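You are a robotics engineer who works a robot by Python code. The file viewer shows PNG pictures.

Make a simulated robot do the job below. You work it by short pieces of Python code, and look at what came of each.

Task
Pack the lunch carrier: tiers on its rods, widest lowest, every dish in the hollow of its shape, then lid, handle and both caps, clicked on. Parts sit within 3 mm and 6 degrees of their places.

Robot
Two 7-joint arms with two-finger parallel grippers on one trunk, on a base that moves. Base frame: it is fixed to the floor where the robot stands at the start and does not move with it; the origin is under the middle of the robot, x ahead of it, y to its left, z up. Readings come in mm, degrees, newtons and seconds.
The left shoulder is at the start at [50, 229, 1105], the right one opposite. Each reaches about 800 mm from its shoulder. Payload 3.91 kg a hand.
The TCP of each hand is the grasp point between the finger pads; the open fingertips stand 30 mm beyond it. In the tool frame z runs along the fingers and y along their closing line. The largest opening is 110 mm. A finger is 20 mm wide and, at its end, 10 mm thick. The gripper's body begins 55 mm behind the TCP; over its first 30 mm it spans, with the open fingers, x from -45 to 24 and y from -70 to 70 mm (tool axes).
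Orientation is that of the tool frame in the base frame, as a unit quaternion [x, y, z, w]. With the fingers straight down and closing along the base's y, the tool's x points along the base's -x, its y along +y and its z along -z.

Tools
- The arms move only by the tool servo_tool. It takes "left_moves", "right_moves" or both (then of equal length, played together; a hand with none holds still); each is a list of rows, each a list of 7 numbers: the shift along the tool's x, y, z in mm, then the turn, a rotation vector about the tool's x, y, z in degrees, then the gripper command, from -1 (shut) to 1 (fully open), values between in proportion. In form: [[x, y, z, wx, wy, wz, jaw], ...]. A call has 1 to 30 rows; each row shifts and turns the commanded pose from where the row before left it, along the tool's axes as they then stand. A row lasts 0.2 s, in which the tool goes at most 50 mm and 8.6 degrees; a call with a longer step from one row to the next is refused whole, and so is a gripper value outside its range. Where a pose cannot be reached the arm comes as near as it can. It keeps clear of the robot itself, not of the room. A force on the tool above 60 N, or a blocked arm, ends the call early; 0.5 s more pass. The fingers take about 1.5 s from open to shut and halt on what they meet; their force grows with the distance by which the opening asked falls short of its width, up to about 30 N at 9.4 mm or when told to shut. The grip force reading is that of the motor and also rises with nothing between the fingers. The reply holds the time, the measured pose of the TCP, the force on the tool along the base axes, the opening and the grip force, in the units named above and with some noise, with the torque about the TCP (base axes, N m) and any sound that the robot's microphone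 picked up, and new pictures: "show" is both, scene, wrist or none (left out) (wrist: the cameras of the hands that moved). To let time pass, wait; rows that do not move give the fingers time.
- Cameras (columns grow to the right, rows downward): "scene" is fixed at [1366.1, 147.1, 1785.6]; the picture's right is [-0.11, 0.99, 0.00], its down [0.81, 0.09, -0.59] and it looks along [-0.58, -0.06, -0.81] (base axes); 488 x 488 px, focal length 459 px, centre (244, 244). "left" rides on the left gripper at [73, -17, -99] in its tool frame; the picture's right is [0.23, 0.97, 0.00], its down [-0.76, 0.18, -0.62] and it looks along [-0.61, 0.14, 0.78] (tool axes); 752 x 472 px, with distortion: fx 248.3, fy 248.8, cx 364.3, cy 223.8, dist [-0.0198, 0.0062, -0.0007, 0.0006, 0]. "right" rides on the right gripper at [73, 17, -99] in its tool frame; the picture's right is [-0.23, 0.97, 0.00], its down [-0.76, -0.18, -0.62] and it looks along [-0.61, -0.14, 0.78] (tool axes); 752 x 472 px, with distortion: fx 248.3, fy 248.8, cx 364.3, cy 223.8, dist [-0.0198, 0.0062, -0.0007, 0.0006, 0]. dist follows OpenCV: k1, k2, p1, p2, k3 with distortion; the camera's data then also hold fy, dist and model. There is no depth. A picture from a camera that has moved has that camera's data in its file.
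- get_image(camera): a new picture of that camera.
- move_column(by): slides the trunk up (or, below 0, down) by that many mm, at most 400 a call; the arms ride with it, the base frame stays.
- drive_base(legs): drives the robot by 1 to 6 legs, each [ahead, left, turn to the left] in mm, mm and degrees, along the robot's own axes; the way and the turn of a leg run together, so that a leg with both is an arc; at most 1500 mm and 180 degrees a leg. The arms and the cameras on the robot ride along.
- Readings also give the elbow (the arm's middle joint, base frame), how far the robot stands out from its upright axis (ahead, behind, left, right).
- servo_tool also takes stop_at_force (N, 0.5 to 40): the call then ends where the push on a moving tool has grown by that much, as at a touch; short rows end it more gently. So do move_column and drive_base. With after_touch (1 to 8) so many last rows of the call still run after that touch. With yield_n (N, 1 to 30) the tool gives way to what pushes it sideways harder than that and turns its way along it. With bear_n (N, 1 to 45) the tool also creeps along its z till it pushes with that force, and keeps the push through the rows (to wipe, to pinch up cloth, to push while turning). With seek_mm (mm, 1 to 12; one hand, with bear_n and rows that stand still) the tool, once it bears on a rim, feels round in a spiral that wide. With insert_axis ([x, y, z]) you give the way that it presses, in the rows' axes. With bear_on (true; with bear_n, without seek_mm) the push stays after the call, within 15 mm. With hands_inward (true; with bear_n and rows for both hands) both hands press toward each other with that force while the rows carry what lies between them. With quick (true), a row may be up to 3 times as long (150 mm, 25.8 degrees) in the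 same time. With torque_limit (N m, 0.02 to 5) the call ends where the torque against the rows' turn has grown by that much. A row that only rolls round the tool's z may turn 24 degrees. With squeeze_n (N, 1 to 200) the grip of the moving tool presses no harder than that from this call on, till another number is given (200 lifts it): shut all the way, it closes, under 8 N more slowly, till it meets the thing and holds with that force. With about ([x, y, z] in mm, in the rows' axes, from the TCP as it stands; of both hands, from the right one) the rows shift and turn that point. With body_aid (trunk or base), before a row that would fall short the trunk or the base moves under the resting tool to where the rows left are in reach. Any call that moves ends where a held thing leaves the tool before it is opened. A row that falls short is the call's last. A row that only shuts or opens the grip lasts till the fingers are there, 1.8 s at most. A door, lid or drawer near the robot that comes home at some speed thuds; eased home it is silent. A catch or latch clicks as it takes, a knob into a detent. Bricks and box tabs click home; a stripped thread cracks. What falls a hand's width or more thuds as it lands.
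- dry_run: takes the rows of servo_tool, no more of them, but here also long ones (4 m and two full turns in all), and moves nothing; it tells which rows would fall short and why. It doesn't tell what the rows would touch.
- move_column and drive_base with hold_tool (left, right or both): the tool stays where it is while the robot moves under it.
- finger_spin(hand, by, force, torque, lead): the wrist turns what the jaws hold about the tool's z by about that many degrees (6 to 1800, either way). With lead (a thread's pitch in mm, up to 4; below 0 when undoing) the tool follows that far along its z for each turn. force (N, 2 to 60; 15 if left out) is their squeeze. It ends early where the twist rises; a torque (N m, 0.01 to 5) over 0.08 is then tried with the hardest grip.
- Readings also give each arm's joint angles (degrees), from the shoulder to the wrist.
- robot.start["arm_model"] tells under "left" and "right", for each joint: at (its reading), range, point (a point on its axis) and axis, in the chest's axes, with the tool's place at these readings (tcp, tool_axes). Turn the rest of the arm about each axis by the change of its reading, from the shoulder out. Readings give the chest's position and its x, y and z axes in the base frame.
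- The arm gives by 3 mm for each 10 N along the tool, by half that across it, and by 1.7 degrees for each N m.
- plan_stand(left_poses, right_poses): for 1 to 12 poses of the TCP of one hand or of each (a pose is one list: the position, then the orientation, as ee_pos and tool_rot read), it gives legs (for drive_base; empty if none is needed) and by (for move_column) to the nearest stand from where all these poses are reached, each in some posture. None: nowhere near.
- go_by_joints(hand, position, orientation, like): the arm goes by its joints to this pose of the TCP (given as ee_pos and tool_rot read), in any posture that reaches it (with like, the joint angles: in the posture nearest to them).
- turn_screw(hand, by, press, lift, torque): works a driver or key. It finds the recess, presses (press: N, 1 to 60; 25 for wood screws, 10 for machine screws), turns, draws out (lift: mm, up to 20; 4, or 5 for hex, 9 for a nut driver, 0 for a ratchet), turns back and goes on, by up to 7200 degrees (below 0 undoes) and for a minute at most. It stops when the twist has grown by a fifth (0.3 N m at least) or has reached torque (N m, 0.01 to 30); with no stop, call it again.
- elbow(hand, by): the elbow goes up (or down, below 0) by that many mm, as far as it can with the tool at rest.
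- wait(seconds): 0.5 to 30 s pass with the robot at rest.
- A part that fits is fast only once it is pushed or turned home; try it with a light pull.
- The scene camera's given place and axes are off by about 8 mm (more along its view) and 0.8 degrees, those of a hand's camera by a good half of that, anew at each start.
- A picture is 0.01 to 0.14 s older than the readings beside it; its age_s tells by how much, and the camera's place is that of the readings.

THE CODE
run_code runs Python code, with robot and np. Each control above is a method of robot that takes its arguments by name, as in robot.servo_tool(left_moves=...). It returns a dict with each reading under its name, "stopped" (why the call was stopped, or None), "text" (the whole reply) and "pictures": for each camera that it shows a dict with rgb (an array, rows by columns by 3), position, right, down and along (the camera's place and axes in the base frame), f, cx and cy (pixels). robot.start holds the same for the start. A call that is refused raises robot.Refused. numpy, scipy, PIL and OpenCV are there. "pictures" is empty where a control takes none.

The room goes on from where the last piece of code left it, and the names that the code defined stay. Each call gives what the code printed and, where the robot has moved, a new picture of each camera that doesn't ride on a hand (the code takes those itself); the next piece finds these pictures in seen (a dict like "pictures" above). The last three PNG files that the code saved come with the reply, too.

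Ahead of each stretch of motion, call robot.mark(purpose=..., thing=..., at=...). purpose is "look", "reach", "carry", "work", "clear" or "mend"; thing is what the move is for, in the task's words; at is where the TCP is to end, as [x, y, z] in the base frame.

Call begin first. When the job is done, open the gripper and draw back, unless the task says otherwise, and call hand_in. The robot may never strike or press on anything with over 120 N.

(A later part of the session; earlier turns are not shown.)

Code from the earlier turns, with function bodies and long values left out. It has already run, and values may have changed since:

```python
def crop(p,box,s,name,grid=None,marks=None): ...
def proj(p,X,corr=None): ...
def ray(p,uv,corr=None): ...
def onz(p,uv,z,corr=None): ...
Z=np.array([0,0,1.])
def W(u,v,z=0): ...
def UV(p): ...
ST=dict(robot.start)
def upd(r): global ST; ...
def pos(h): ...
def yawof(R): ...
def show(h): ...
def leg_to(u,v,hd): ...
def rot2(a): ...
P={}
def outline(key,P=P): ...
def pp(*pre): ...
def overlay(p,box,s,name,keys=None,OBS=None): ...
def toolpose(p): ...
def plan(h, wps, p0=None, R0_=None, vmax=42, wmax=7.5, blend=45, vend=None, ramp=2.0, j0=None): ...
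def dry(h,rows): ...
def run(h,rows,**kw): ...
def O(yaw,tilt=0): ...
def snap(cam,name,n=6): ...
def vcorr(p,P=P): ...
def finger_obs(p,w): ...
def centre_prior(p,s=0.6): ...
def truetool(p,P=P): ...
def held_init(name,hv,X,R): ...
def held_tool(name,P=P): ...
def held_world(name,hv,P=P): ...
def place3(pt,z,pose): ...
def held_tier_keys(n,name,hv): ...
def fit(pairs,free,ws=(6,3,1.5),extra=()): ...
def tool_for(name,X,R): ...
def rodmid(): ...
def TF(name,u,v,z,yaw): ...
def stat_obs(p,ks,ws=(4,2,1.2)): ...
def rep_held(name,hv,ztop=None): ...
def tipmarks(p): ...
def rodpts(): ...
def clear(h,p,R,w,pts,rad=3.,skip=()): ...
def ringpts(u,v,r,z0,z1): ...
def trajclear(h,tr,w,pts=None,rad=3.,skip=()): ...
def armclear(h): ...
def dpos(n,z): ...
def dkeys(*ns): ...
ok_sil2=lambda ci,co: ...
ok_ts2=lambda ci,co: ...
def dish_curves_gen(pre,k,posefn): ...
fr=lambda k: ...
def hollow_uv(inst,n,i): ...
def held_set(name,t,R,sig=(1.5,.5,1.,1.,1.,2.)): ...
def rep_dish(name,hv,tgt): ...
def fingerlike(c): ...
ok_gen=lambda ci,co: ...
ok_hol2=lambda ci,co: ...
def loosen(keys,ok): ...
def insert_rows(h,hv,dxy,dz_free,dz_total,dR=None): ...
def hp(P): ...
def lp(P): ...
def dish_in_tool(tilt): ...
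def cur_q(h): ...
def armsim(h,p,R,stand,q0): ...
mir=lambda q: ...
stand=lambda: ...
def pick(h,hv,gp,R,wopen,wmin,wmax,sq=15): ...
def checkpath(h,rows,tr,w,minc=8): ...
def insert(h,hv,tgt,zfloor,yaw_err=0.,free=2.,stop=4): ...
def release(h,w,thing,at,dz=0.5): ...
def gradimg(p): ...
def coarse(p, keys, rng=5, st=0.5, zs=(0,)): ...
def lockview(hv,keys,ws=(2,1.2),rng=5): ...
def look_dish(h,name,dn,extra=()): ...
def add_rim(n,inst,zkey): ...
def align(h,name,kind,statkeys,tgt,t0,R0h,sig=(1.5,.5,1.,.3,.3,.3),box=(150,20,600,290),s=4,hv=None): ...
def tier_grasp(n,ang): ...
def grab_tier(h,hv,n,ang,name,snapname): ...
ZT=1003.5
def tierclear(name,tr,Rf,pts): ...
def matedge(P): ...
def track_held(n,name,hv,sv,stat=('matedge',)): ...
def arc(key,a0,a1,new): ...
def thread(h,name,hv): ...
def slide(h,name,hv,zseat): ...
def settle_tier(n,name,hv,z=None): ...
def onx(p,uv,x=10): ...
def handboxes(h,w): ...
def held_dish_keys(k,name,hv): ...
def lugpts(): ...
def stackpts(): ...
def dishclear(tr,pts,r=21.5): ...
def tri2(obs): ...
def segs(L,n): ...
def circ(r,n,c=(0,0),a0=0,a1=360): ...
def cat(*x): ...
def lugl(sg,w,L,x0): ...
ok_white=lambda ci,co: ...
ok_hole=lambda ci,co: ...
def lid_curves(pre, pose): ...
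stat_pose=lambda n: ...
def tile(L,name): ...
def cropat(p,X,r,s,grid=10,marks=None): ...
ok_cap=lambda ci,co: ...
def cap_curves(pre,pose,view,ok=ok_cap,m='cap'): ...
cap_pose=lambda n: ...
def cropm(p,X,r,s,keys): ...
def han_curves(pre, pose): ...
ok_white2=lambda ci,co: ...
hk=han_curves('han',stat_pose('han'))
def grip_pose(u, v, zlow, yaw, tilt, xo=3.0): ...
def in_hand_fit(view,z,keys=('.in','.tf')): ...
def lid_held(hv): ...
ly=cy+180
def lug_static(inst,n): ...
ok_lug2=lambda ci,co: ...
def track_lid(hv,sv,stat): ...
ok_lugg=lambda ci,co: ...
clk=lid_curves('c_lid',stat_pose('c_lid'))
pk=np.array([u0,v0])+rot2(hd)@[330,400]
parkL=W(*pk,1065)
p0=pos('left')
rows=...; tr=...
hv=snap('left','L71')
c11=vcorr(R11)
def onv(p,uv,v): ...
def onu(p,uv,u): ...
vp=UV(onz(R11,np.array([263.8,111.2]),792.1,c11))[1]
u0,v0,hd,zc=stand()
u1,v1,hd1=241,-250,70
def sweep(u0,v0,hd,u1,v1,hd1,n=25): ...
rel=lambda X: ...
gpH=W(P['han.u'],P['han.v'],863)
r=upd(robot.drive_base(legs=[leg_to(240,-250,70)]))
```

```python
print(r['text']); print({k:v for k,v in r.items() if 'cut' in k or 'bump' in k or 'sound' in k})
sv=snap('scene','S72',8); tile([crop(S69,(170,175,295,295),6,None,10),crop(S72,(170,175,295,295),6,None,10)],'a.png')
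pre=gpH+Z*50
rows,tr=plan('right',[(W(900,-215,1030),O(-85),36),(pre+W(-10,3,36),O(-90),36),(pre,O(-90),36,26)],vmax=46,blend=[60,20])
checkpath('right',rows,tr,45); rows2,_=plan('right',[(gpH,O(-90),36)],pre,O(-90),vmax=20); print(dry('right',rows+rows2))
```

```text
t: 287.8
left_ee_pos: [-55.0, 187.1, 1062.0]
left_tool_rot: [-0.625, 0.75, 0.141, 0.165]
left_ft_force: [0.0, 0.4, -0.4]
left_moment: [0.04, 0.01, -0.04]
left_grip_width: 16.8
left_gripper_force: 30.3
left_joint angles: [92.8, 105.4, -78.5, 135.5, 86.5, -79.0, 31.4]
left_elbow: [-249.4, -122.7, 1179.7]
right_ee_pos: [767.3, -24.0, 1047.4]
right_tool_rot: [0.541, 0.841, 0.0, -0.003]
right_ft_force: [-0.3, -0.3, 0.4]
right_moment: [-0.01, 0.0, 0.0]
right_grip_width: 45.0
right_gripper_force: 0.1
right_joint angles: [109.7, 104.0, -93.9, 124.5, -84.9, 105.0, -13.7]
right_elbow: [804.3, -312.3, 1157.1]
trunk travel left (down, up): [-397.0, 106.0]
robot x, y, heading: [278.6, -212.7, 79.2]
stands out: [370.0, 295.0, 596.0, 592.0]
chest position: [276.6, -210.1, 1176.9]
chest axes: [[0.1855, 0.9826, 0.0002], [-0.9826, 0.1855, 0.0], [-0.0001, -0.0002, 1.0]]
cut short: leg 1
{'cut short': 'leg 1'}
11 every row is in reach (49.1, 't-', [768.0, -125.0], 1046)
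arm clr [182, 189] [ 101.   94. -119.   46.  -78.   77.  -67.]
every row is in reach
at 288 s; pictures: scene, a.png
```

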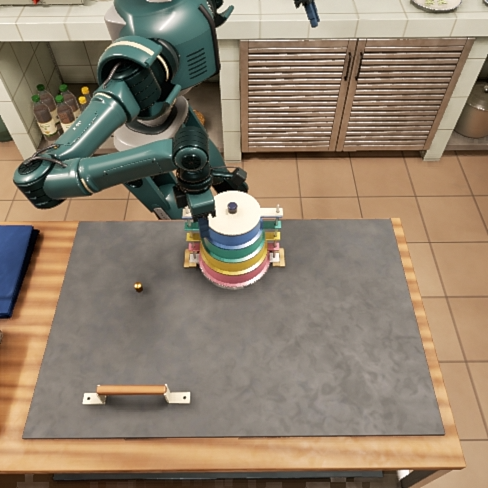

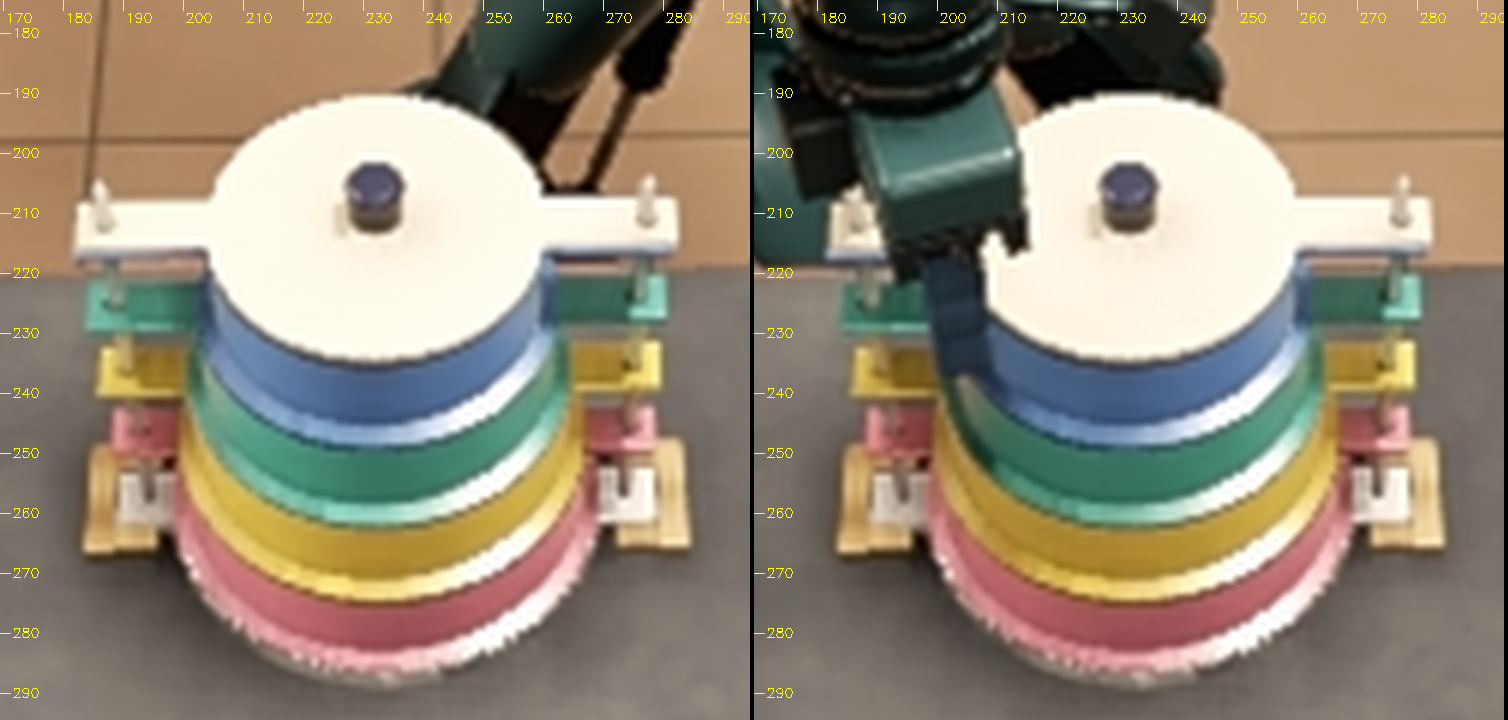

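```python
r=run('right',rows)
hv=snap('right','R73'); sv=snap('scene','S73',8)
P.update({'bar.w':8.,'bar.z1':60.,'bar.z0':44.,'bar.r':2.})
def handle_marks(p,pose):
    X,R=pose; f=lambda L:proj(p,np.array(L,float)@R.T+X,vcorr(p)); mk=[]
    for s in (1,-1):
        mk.append(f([(s*70.7,-11,0),(s*114.7,-11,0),(s*114.7,11,0),(s*70.7,11,0)])); mk.append(f([(s*104+4.3*np.cos(a),4.3*np.sin(a),0) for a in np.linspace(0,6.283,13)]))
        mk.append(f([(s*67.7,-11,0),(s*67.7,-11,54),(s*67.7,11,54),(s*67.7,11,0)]))
        mk.append(f([(x,s*8,58) for x in np.linspace(-70,70,9)])); mk.append(f([(x,s*8,45) for x in np.linspace(-70,70,9)]))
    return mk
crop(hv,(220,0,520,290),5,'a.png',10,handle_marks(hv,stat_pose('han')(P))); crop(hv,(0,0,752,472),2,'b.png',50); print(UV(toolpose(hv)[0]),toolpose(hv)[0][2])
```

```text
["right joints allow a turn about the tool's z of: [230.0, -100.0]"]
right uv [1055.3 -263.8] z 912.5 yaw -90.21 zaxis [-0.0, 0.003, -1.0] F [1.3, -0.3, 0.7] M [0.01, -0.01, -0.04] w 36.3 0.0 q [86.7, 93.6, -104.9, 45.8, -76.8, 77.2, -66.9] elb [ 778. -362.] 1166.1 stop None t 290.3
R73 cam off [ 74.57  16.25 -98.69] [ 0.01 -0.03  0.06]
[1054.46 -262.22] 912.2326081046597
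at 290 s; pictures: scene, a.png, b.png
```

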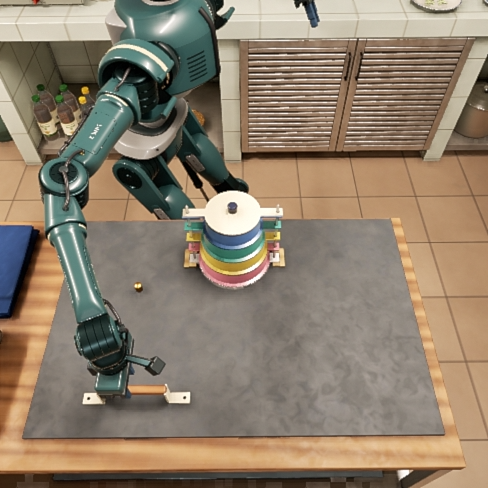

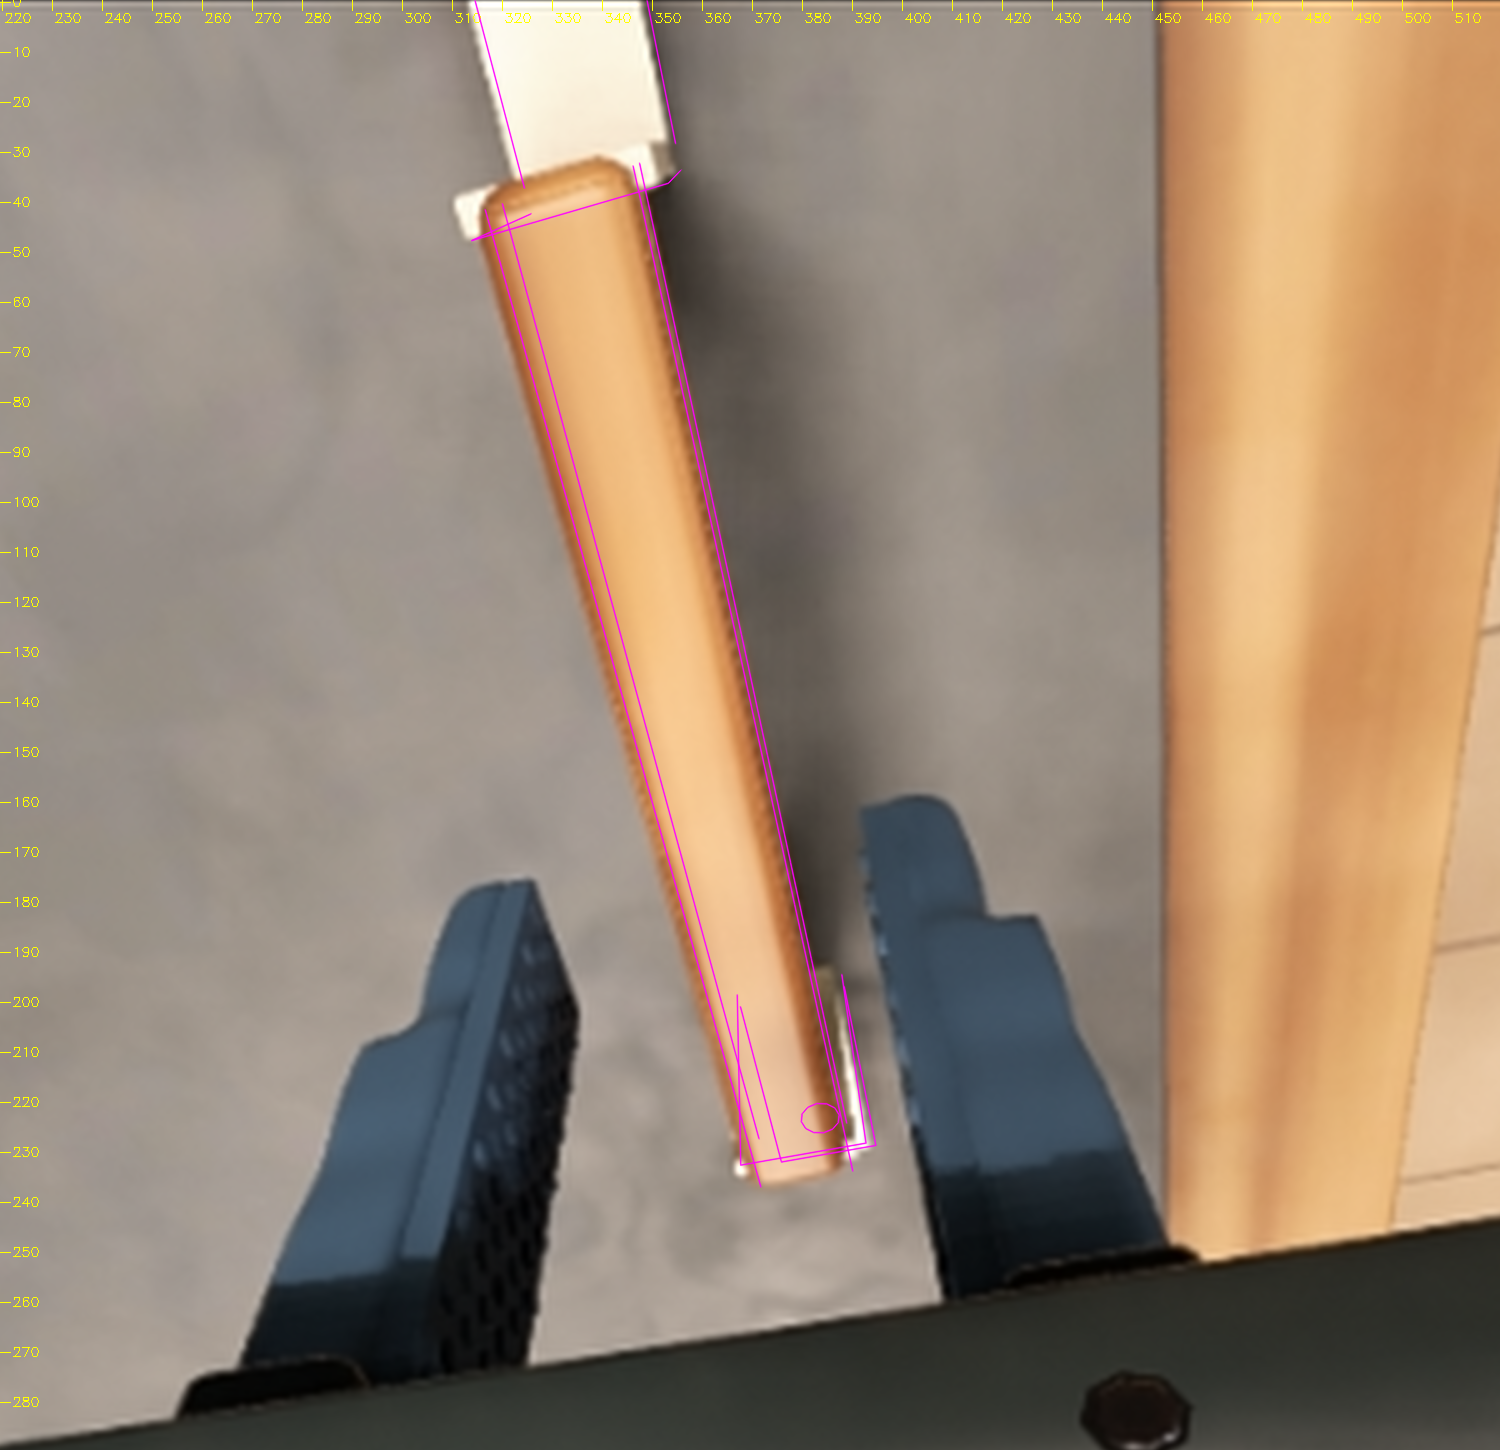

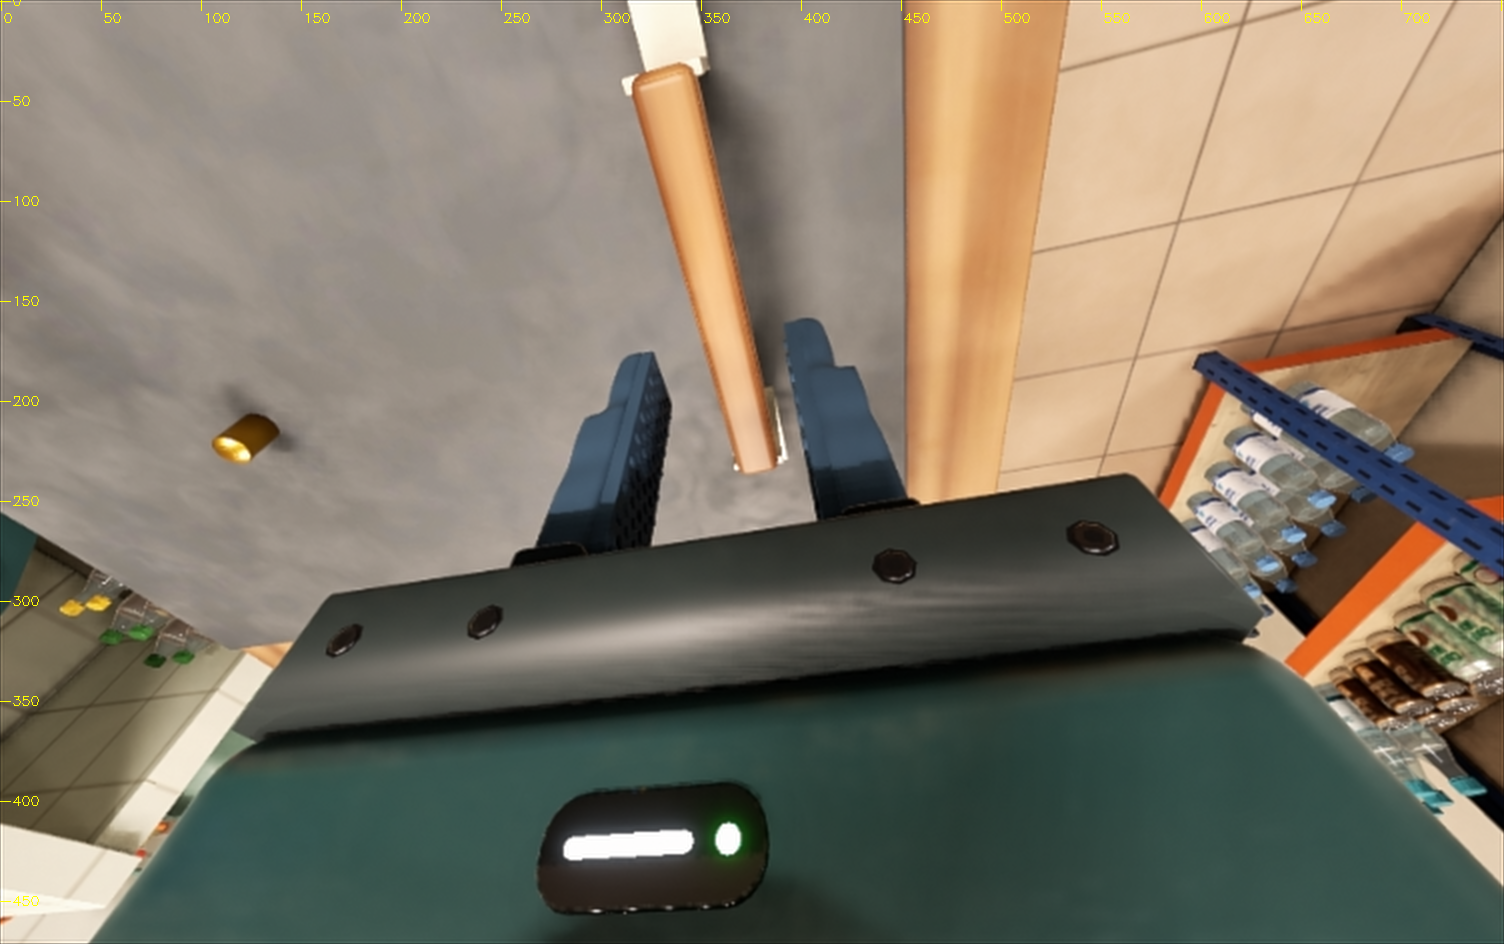

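```python
tp=W(1055.3,-263.3,912.3); tR=toolpose(R73)[1]
RHd=O(-90+P['han.yaw']-90)
rows,tr=plan('right',[(gpH+Z*26,RHd,28),(gpH,RHd,28)],tp,tR,vmax=18,blend=8)
r=run('right',rows+[[0,0,0,0,0,0,-1],[0,0,0,0,0,0,-1]],squeeze_n=200); assert not r['stopped'] and 12<ST['right_grip_width']<21
hv=snap('right','R74'); sv=snap('scene','S74',10)
o=fit([(sv,hk)],lambda k:k in('han.u','han.v','han.yaw'),(2,1.2)); pp('han')
print(UV(toolpose(hv)[0]),toolpose(hv)[0][2],yawof(toolpose(hv)[1]))
crop(hv,(220,0,520,290),5,'a.png',10,handle_marks(hv,stat_pose('han')(P))); overlay(sv,(70,350,205,415),12,'b.png',hk,o)
```

```text
["right joints allow a turn about the tool's z of: [240.0, -100.0]"]
right uv [1053.5 -262.1] z 862.4 yaw -89.81 zaxis [-0.001, -0.004, -1.0] F [1.2, -0.4, -0.4] M [0.02, -0.02, -0.01] w 17.0 30.4 q [78.6, 89.0, -112.9, 41.9, -63.5, 67.9, -70.3] elb [ 783. -338.] 1157.2 stop None t 292.2
R74 cam off [ 74.45  17.58 -98.14] [-0.03 -0.11  0.13]
fit (74, 0.12737827995357873)
{'han.u': 1054.49, 'han.v': -263.0, 'han.yaw': 89.94, 'han.t': 3.0, 'han.z': 792.1, 'han.w': 11.03, 'han.L': 114.69, 'han.a': 104.0, 'han.rh': 4.3}
[1053.94 -260.83] 861.6679970293424 -89.93167144455049
at 292 s; pictures: scene, a.png, b.png
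```

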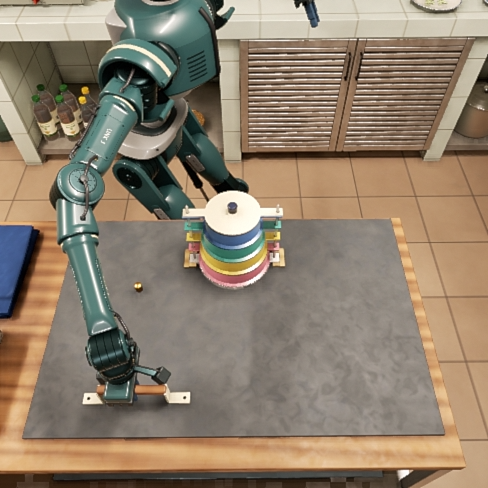

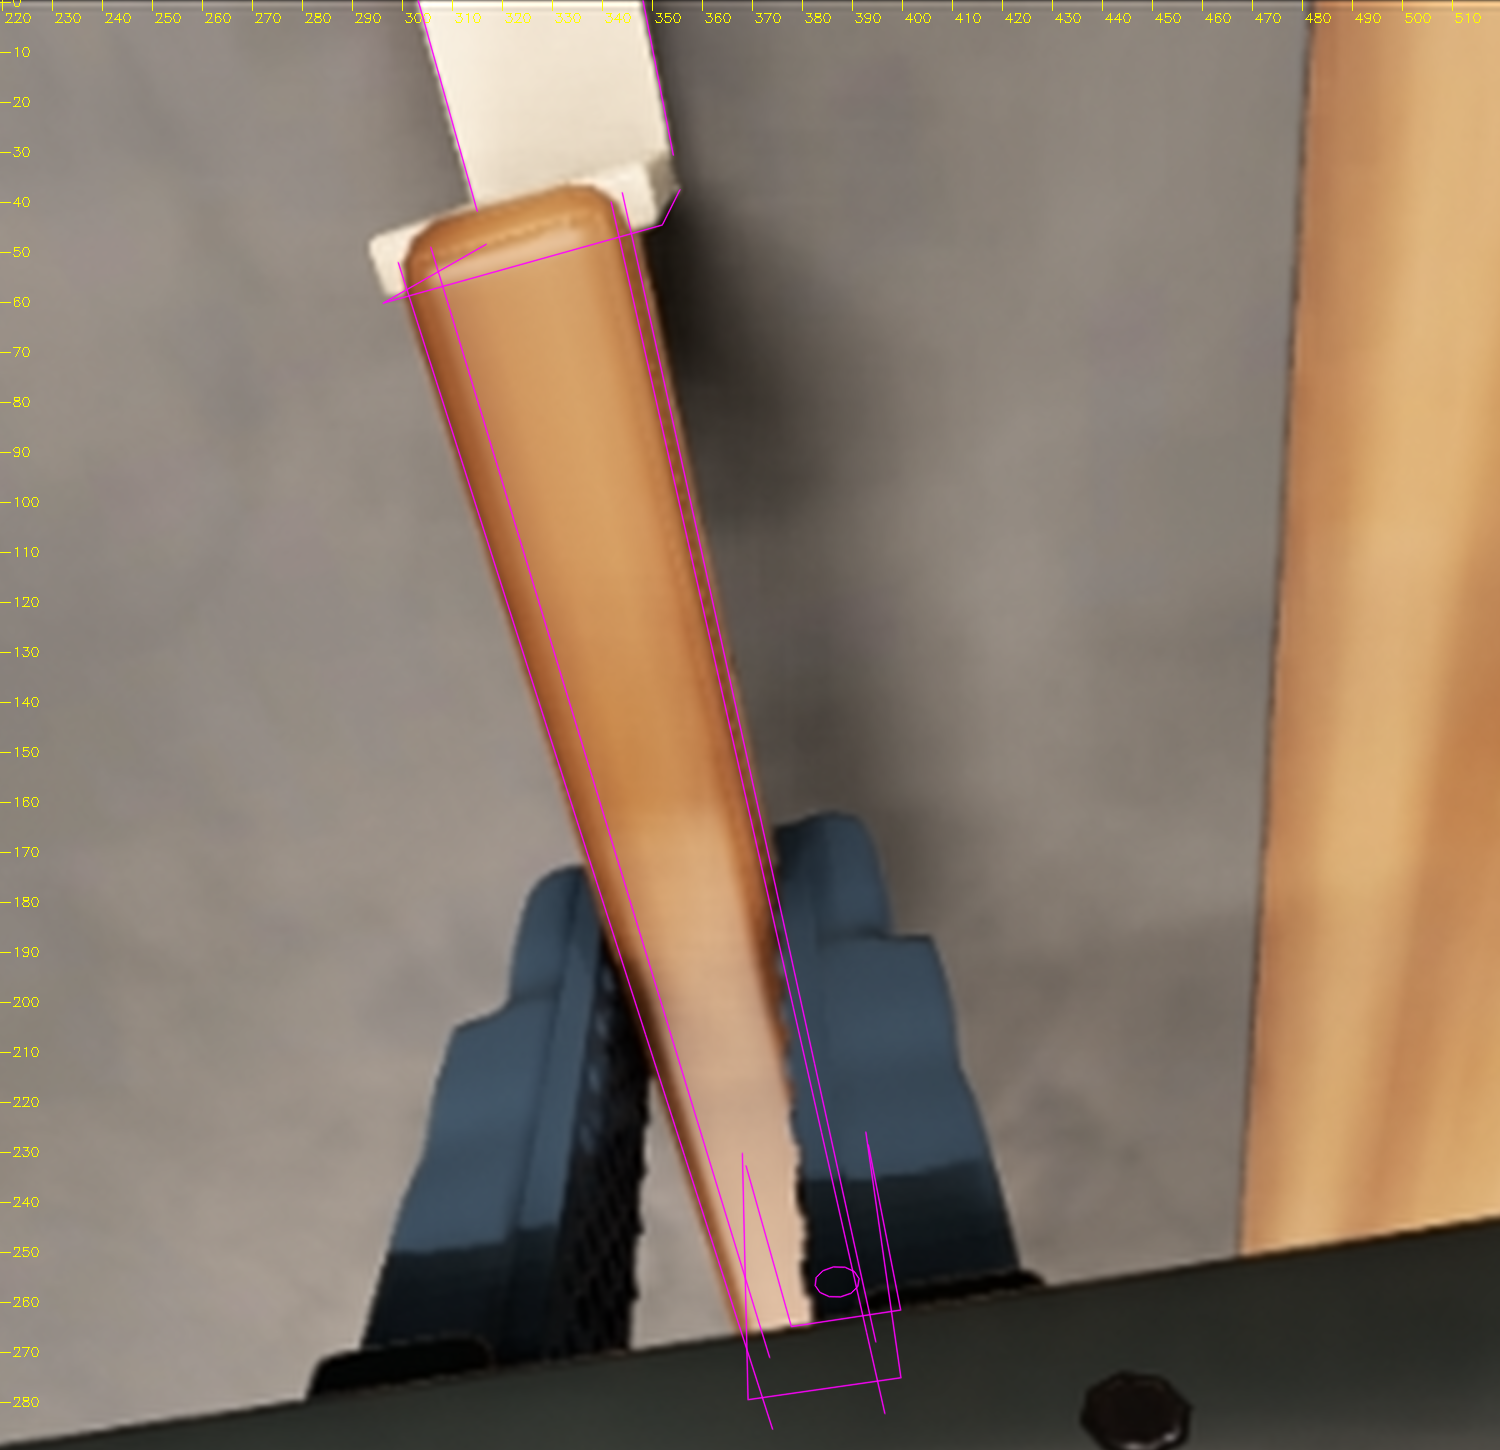

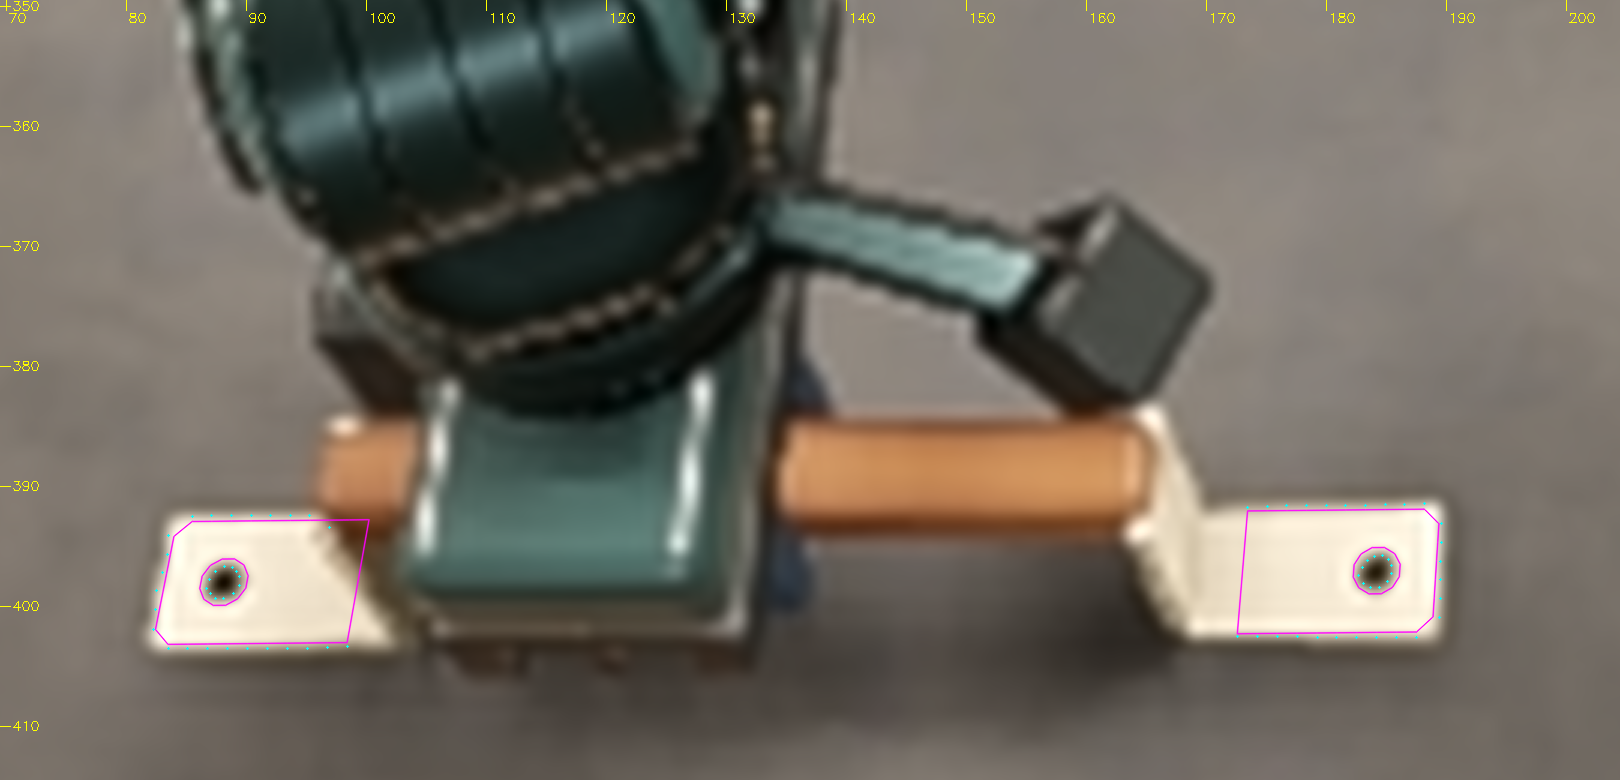

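```python
X0,R0h=stat_pose('han')(P); held_init('Hh',R74,X0-W(0.35,0),R0h); print(held_tool('Hh'))
tp,tR=truetool(R74); cm2=np.array([690.2,-52.5])
wps=[(*TF('Hh',1050,-262,850,P['han.yaw']),None,22),(*TF('Hh',920,-190,1032,ly),None),(*TF('Hh',*cm2,1044,ly),None,40),(*TF('Hh',*cm2,ZT+13,ly),None,18)]
rows,tr=plan('right',wps,tp,tR,vmax=38,blend=[28,60,24],ramp=2.5); checkpath('right',rows,tr,17)
t_,Rh=held_tool('Hh'); print([(UV(p_+R_@t_).round(0).tolist(),round((p_+R_@t_)[2])) for p_,R_ in tr[-9:]])
robot.mark(purpose='carry',thing='handle',at=TF('Hh',*cm2,982,ly)[0].tolist())
r=run('right',rows)
hv=snap('right','R75'); sv=snap('scene','S75',10)
o=lockview(hv,clk[:1]+clk[1:3]); rep_held('Hh',hv,0)
crop(hv,(200,0,540,290),5,'a.png',10,handle_marks(hv,held_world('Hh',hv))+[proj(hv,outline(clk[0]),vcorr(hv))]); crop(sv,(165,160,300,250),12,'b.png',10,handle_marks(sv,held_world('Hh',hv)))
```

```text
(array([-1.74,  0.28, 69.58]), array([[ 1.  ,  0.  , -0.01],
       [ 0.  , -1.  , -0.  ],
       [-0.01,  0.  , -1.  ]]))
20 every row is in reach (102.7, 't-', [766.0, -96.0], 1110)
arm clr [167, 190] [ 94.  85. -72. 125. -76. 108.  24.]
[([864.0, -157.0], 1035), ([832.0, -137.0], 1037), ([799.0, -118.0], 1038), ([766.0, -98.0], 1040), ([733.0, -78.0], 1042), ([701.0, -59.0], 1043), ([690.0, -53.0], 1030), ([690.0, -53.0], 1020), ([690.0, -53.0], 1016)]
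["right joints allow a turn about the tool's z of: [140.0, -190.0]"]
right uv [686.2 -55. ] z 1088.6 yaw -89.72 zaxis [-0.001, -0.007, -1.0] F [0.0, -0.2, 0.0] M [0.01, 0.02, -0.01] w 17.0 29.5 q [71.2, 84.4, -47.8, 125.8, -77.0, 110.3, 25.1] elb [ 790. -313.] 1168.4 stop None t 296.7
R75 cam off [ 75.58  18.27 -97.66] [-0.04  0.05  0.14]
fit (50, 0.10418671039144937)
coarse [-1.5 -2.   1. ] tool [688.26 -52.53] 1087.13 -89.85 sd [np.float64(0.2), np.float64(0.21), np.float64(0.14)]
held [688.48 -54.68] 1017.56 axis [-0.0003, -0.0004, 1.0] yaw 90.0233334732426
  hole [688.44  49.32] 1017.6 off [-2.49 -1.91]
  hole [ 688.53 -158.68] 1017.5 off [-1.63 -2.41]
at 297 s; pictures: scene, a.png, b.png
```

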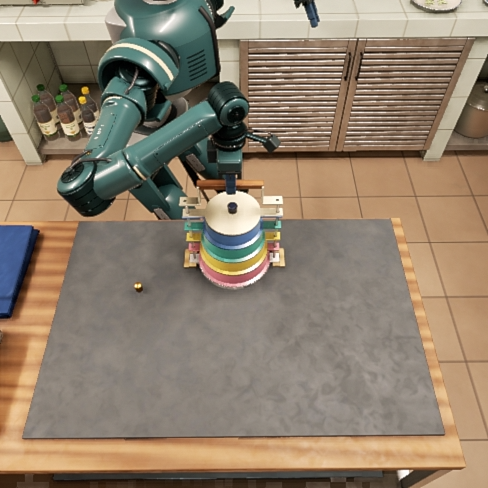

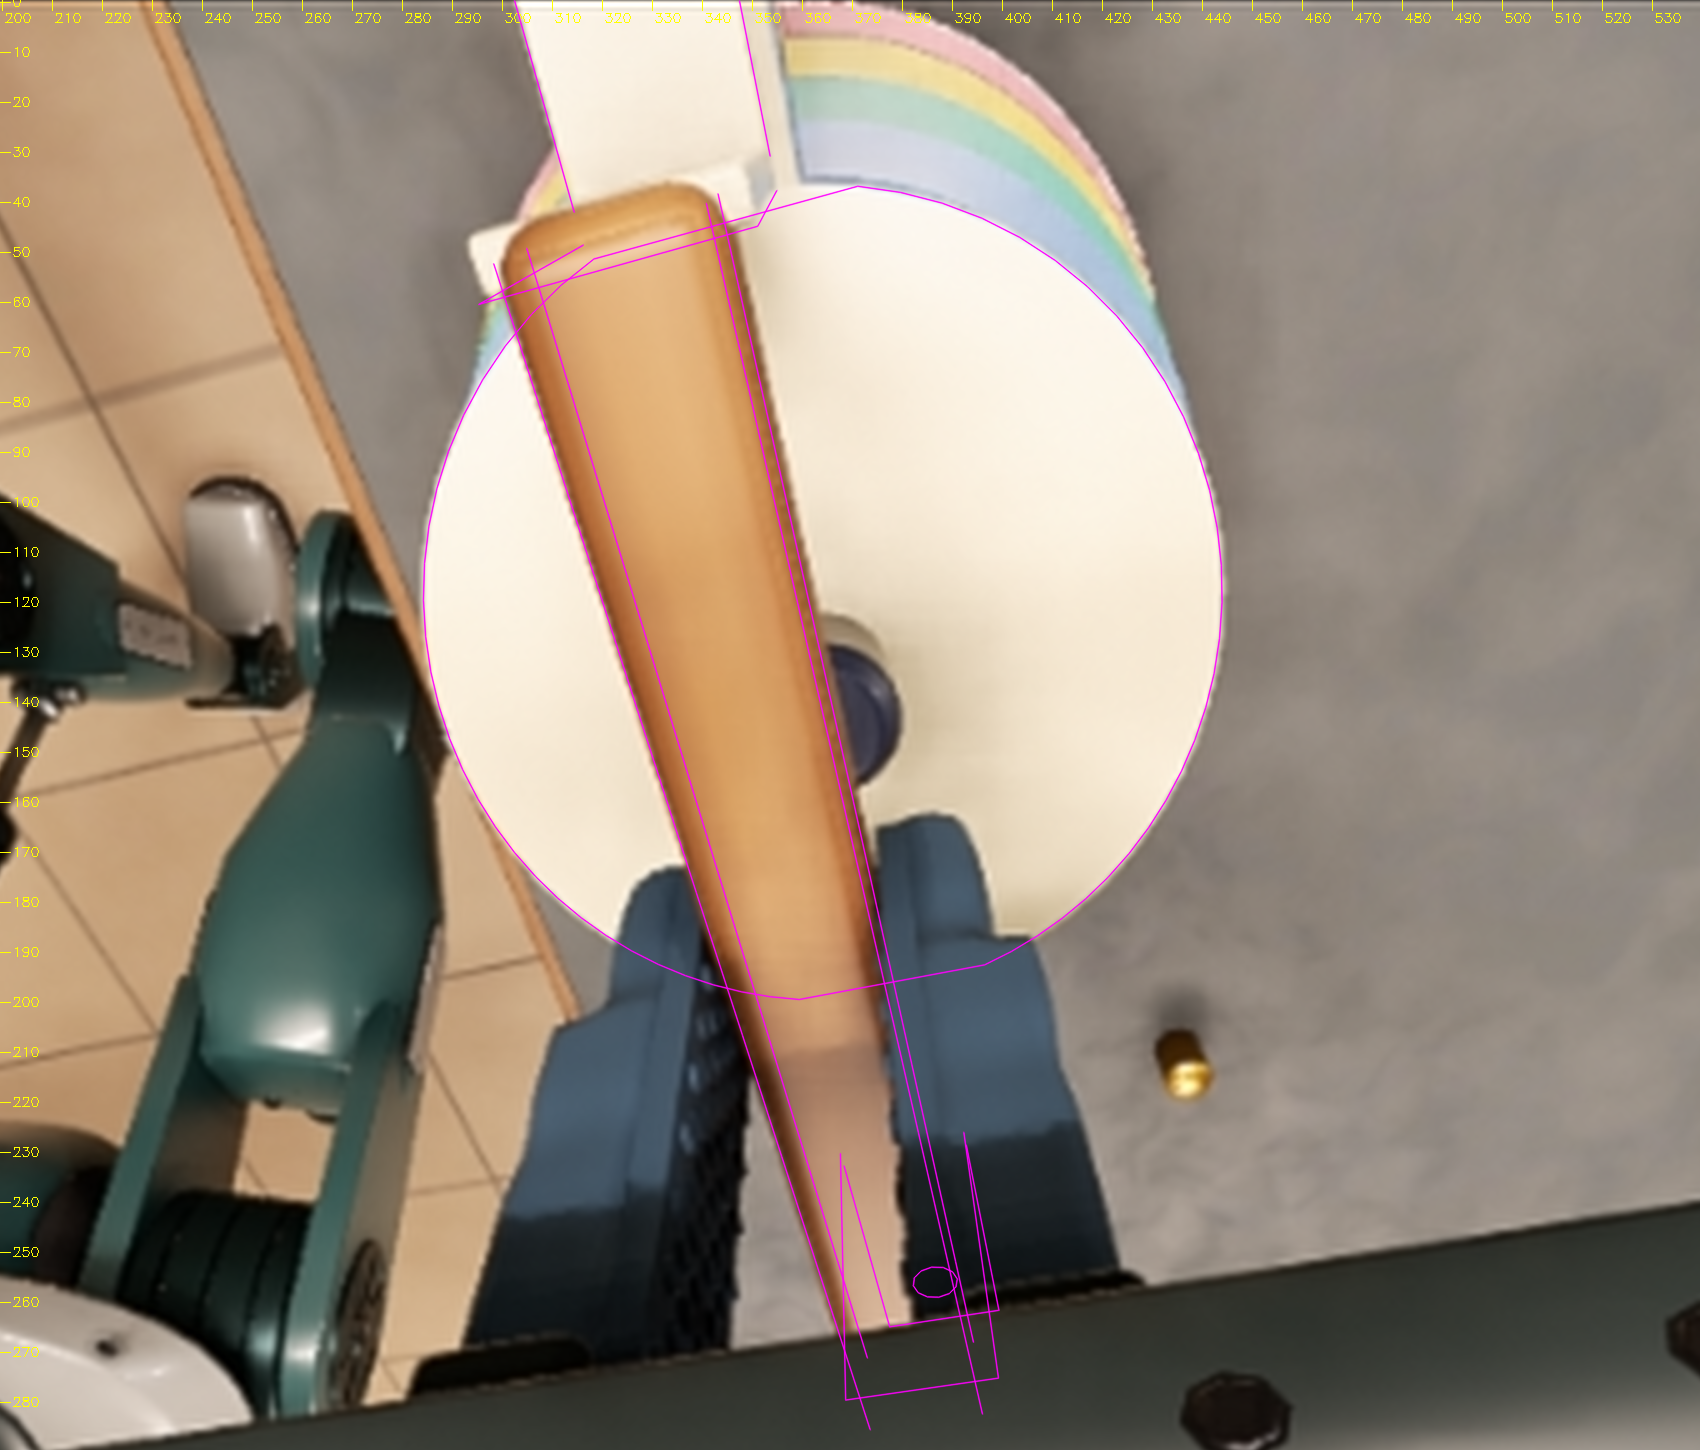

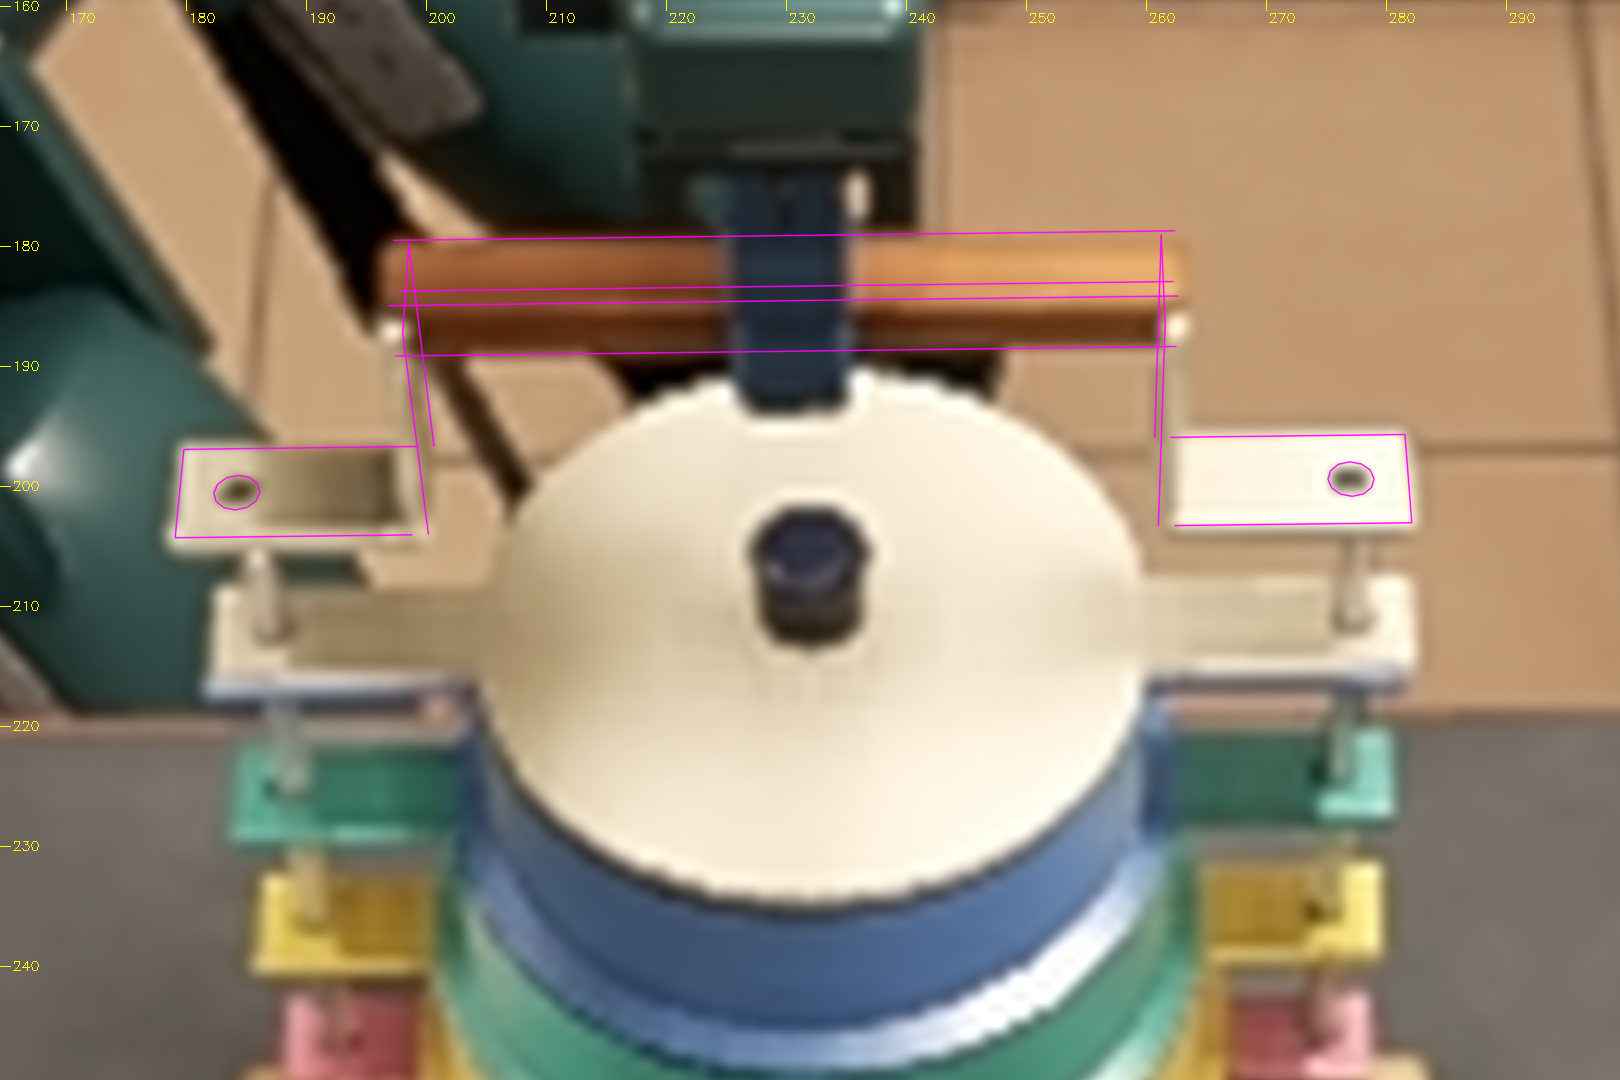

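```python
tp,tR=truetool(R75); pT,RT=TF('Hh',690.1,-52.4,1012,89.9)
rows,_=plan('right',[(pT,RT,None)],tp,tR,vmax=4,ramp=1); rows+=[[0,0,0,0,0,0,-1]]
rows2,_=plan('right',[(pT-Z*35,RT,None)],pT,RT,vmax=5,ramp=0)
r=run('right',rows+rows2,stop_at_force=6)
hv=snap('right','R76'); sv=snap('scene','S76',10)
o=lockview(hv,clk[:1]); rep_held('Hh',hv,0)
crop(hv,(200,0,540,290),4,'a.png',10,[proj(hv,outline(clk[0]),vcorr(hv))]); crop(sv,(165,160,300,250),12,'b.png',10,handle_marks(sv,held_world('Hh',hv))[:2]+handle_marks(sv,held_world('Hh',hv))[5:7])
```

```text
["right joints allow a turn about the tool's z of: [140.0, -190.0]", "stopped in row 12 (right hand): the force on the tool changed by as much as was asked; the commanded pose now lies on the row's line, as far along as the tool got"]
right uv [690.1 -49.3] z 1054.0 yaw -89.97 zaxis [0.0, -0.006, -1.0] F [0.5, -0.2, 0.2] M [-0.01, -0.02, -0.05] w 17.0 29.9 q [66.6, 86.4, -50.5, 127.0, -81.1, 104.1, 23.3] elb [ 788. -323.] 1169.8 stop stopped in row 12 (right hand): the force on the tool changed by as much as was asked; the commanded pose now lies on the row's line, as far along as the tool got t 299.7
R76 cam off [ 73.06  17.34 -98.22] [-0.08  0.03 -0.1 ]
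fit (48, 0.09708602775934615)
coarse [-1.   0.5  0. ] tool [691.09 -49.64] 1054.14 -89.87 sd [np.float64(0.18), np.float64(0.18), np.float64(0.11)]
held [691.45 -51.73] 984.57 axis [-0.0023, -0.0014, 1.0] yaw 90.00949584993828
  hole [691.44  52.27] 984.7 off [0.51 1.03]
  hole [ 691.47 -155.73] 984.5 off [1.31 0.53]
at 300 s; pictures: scene, a.png, b.png
```

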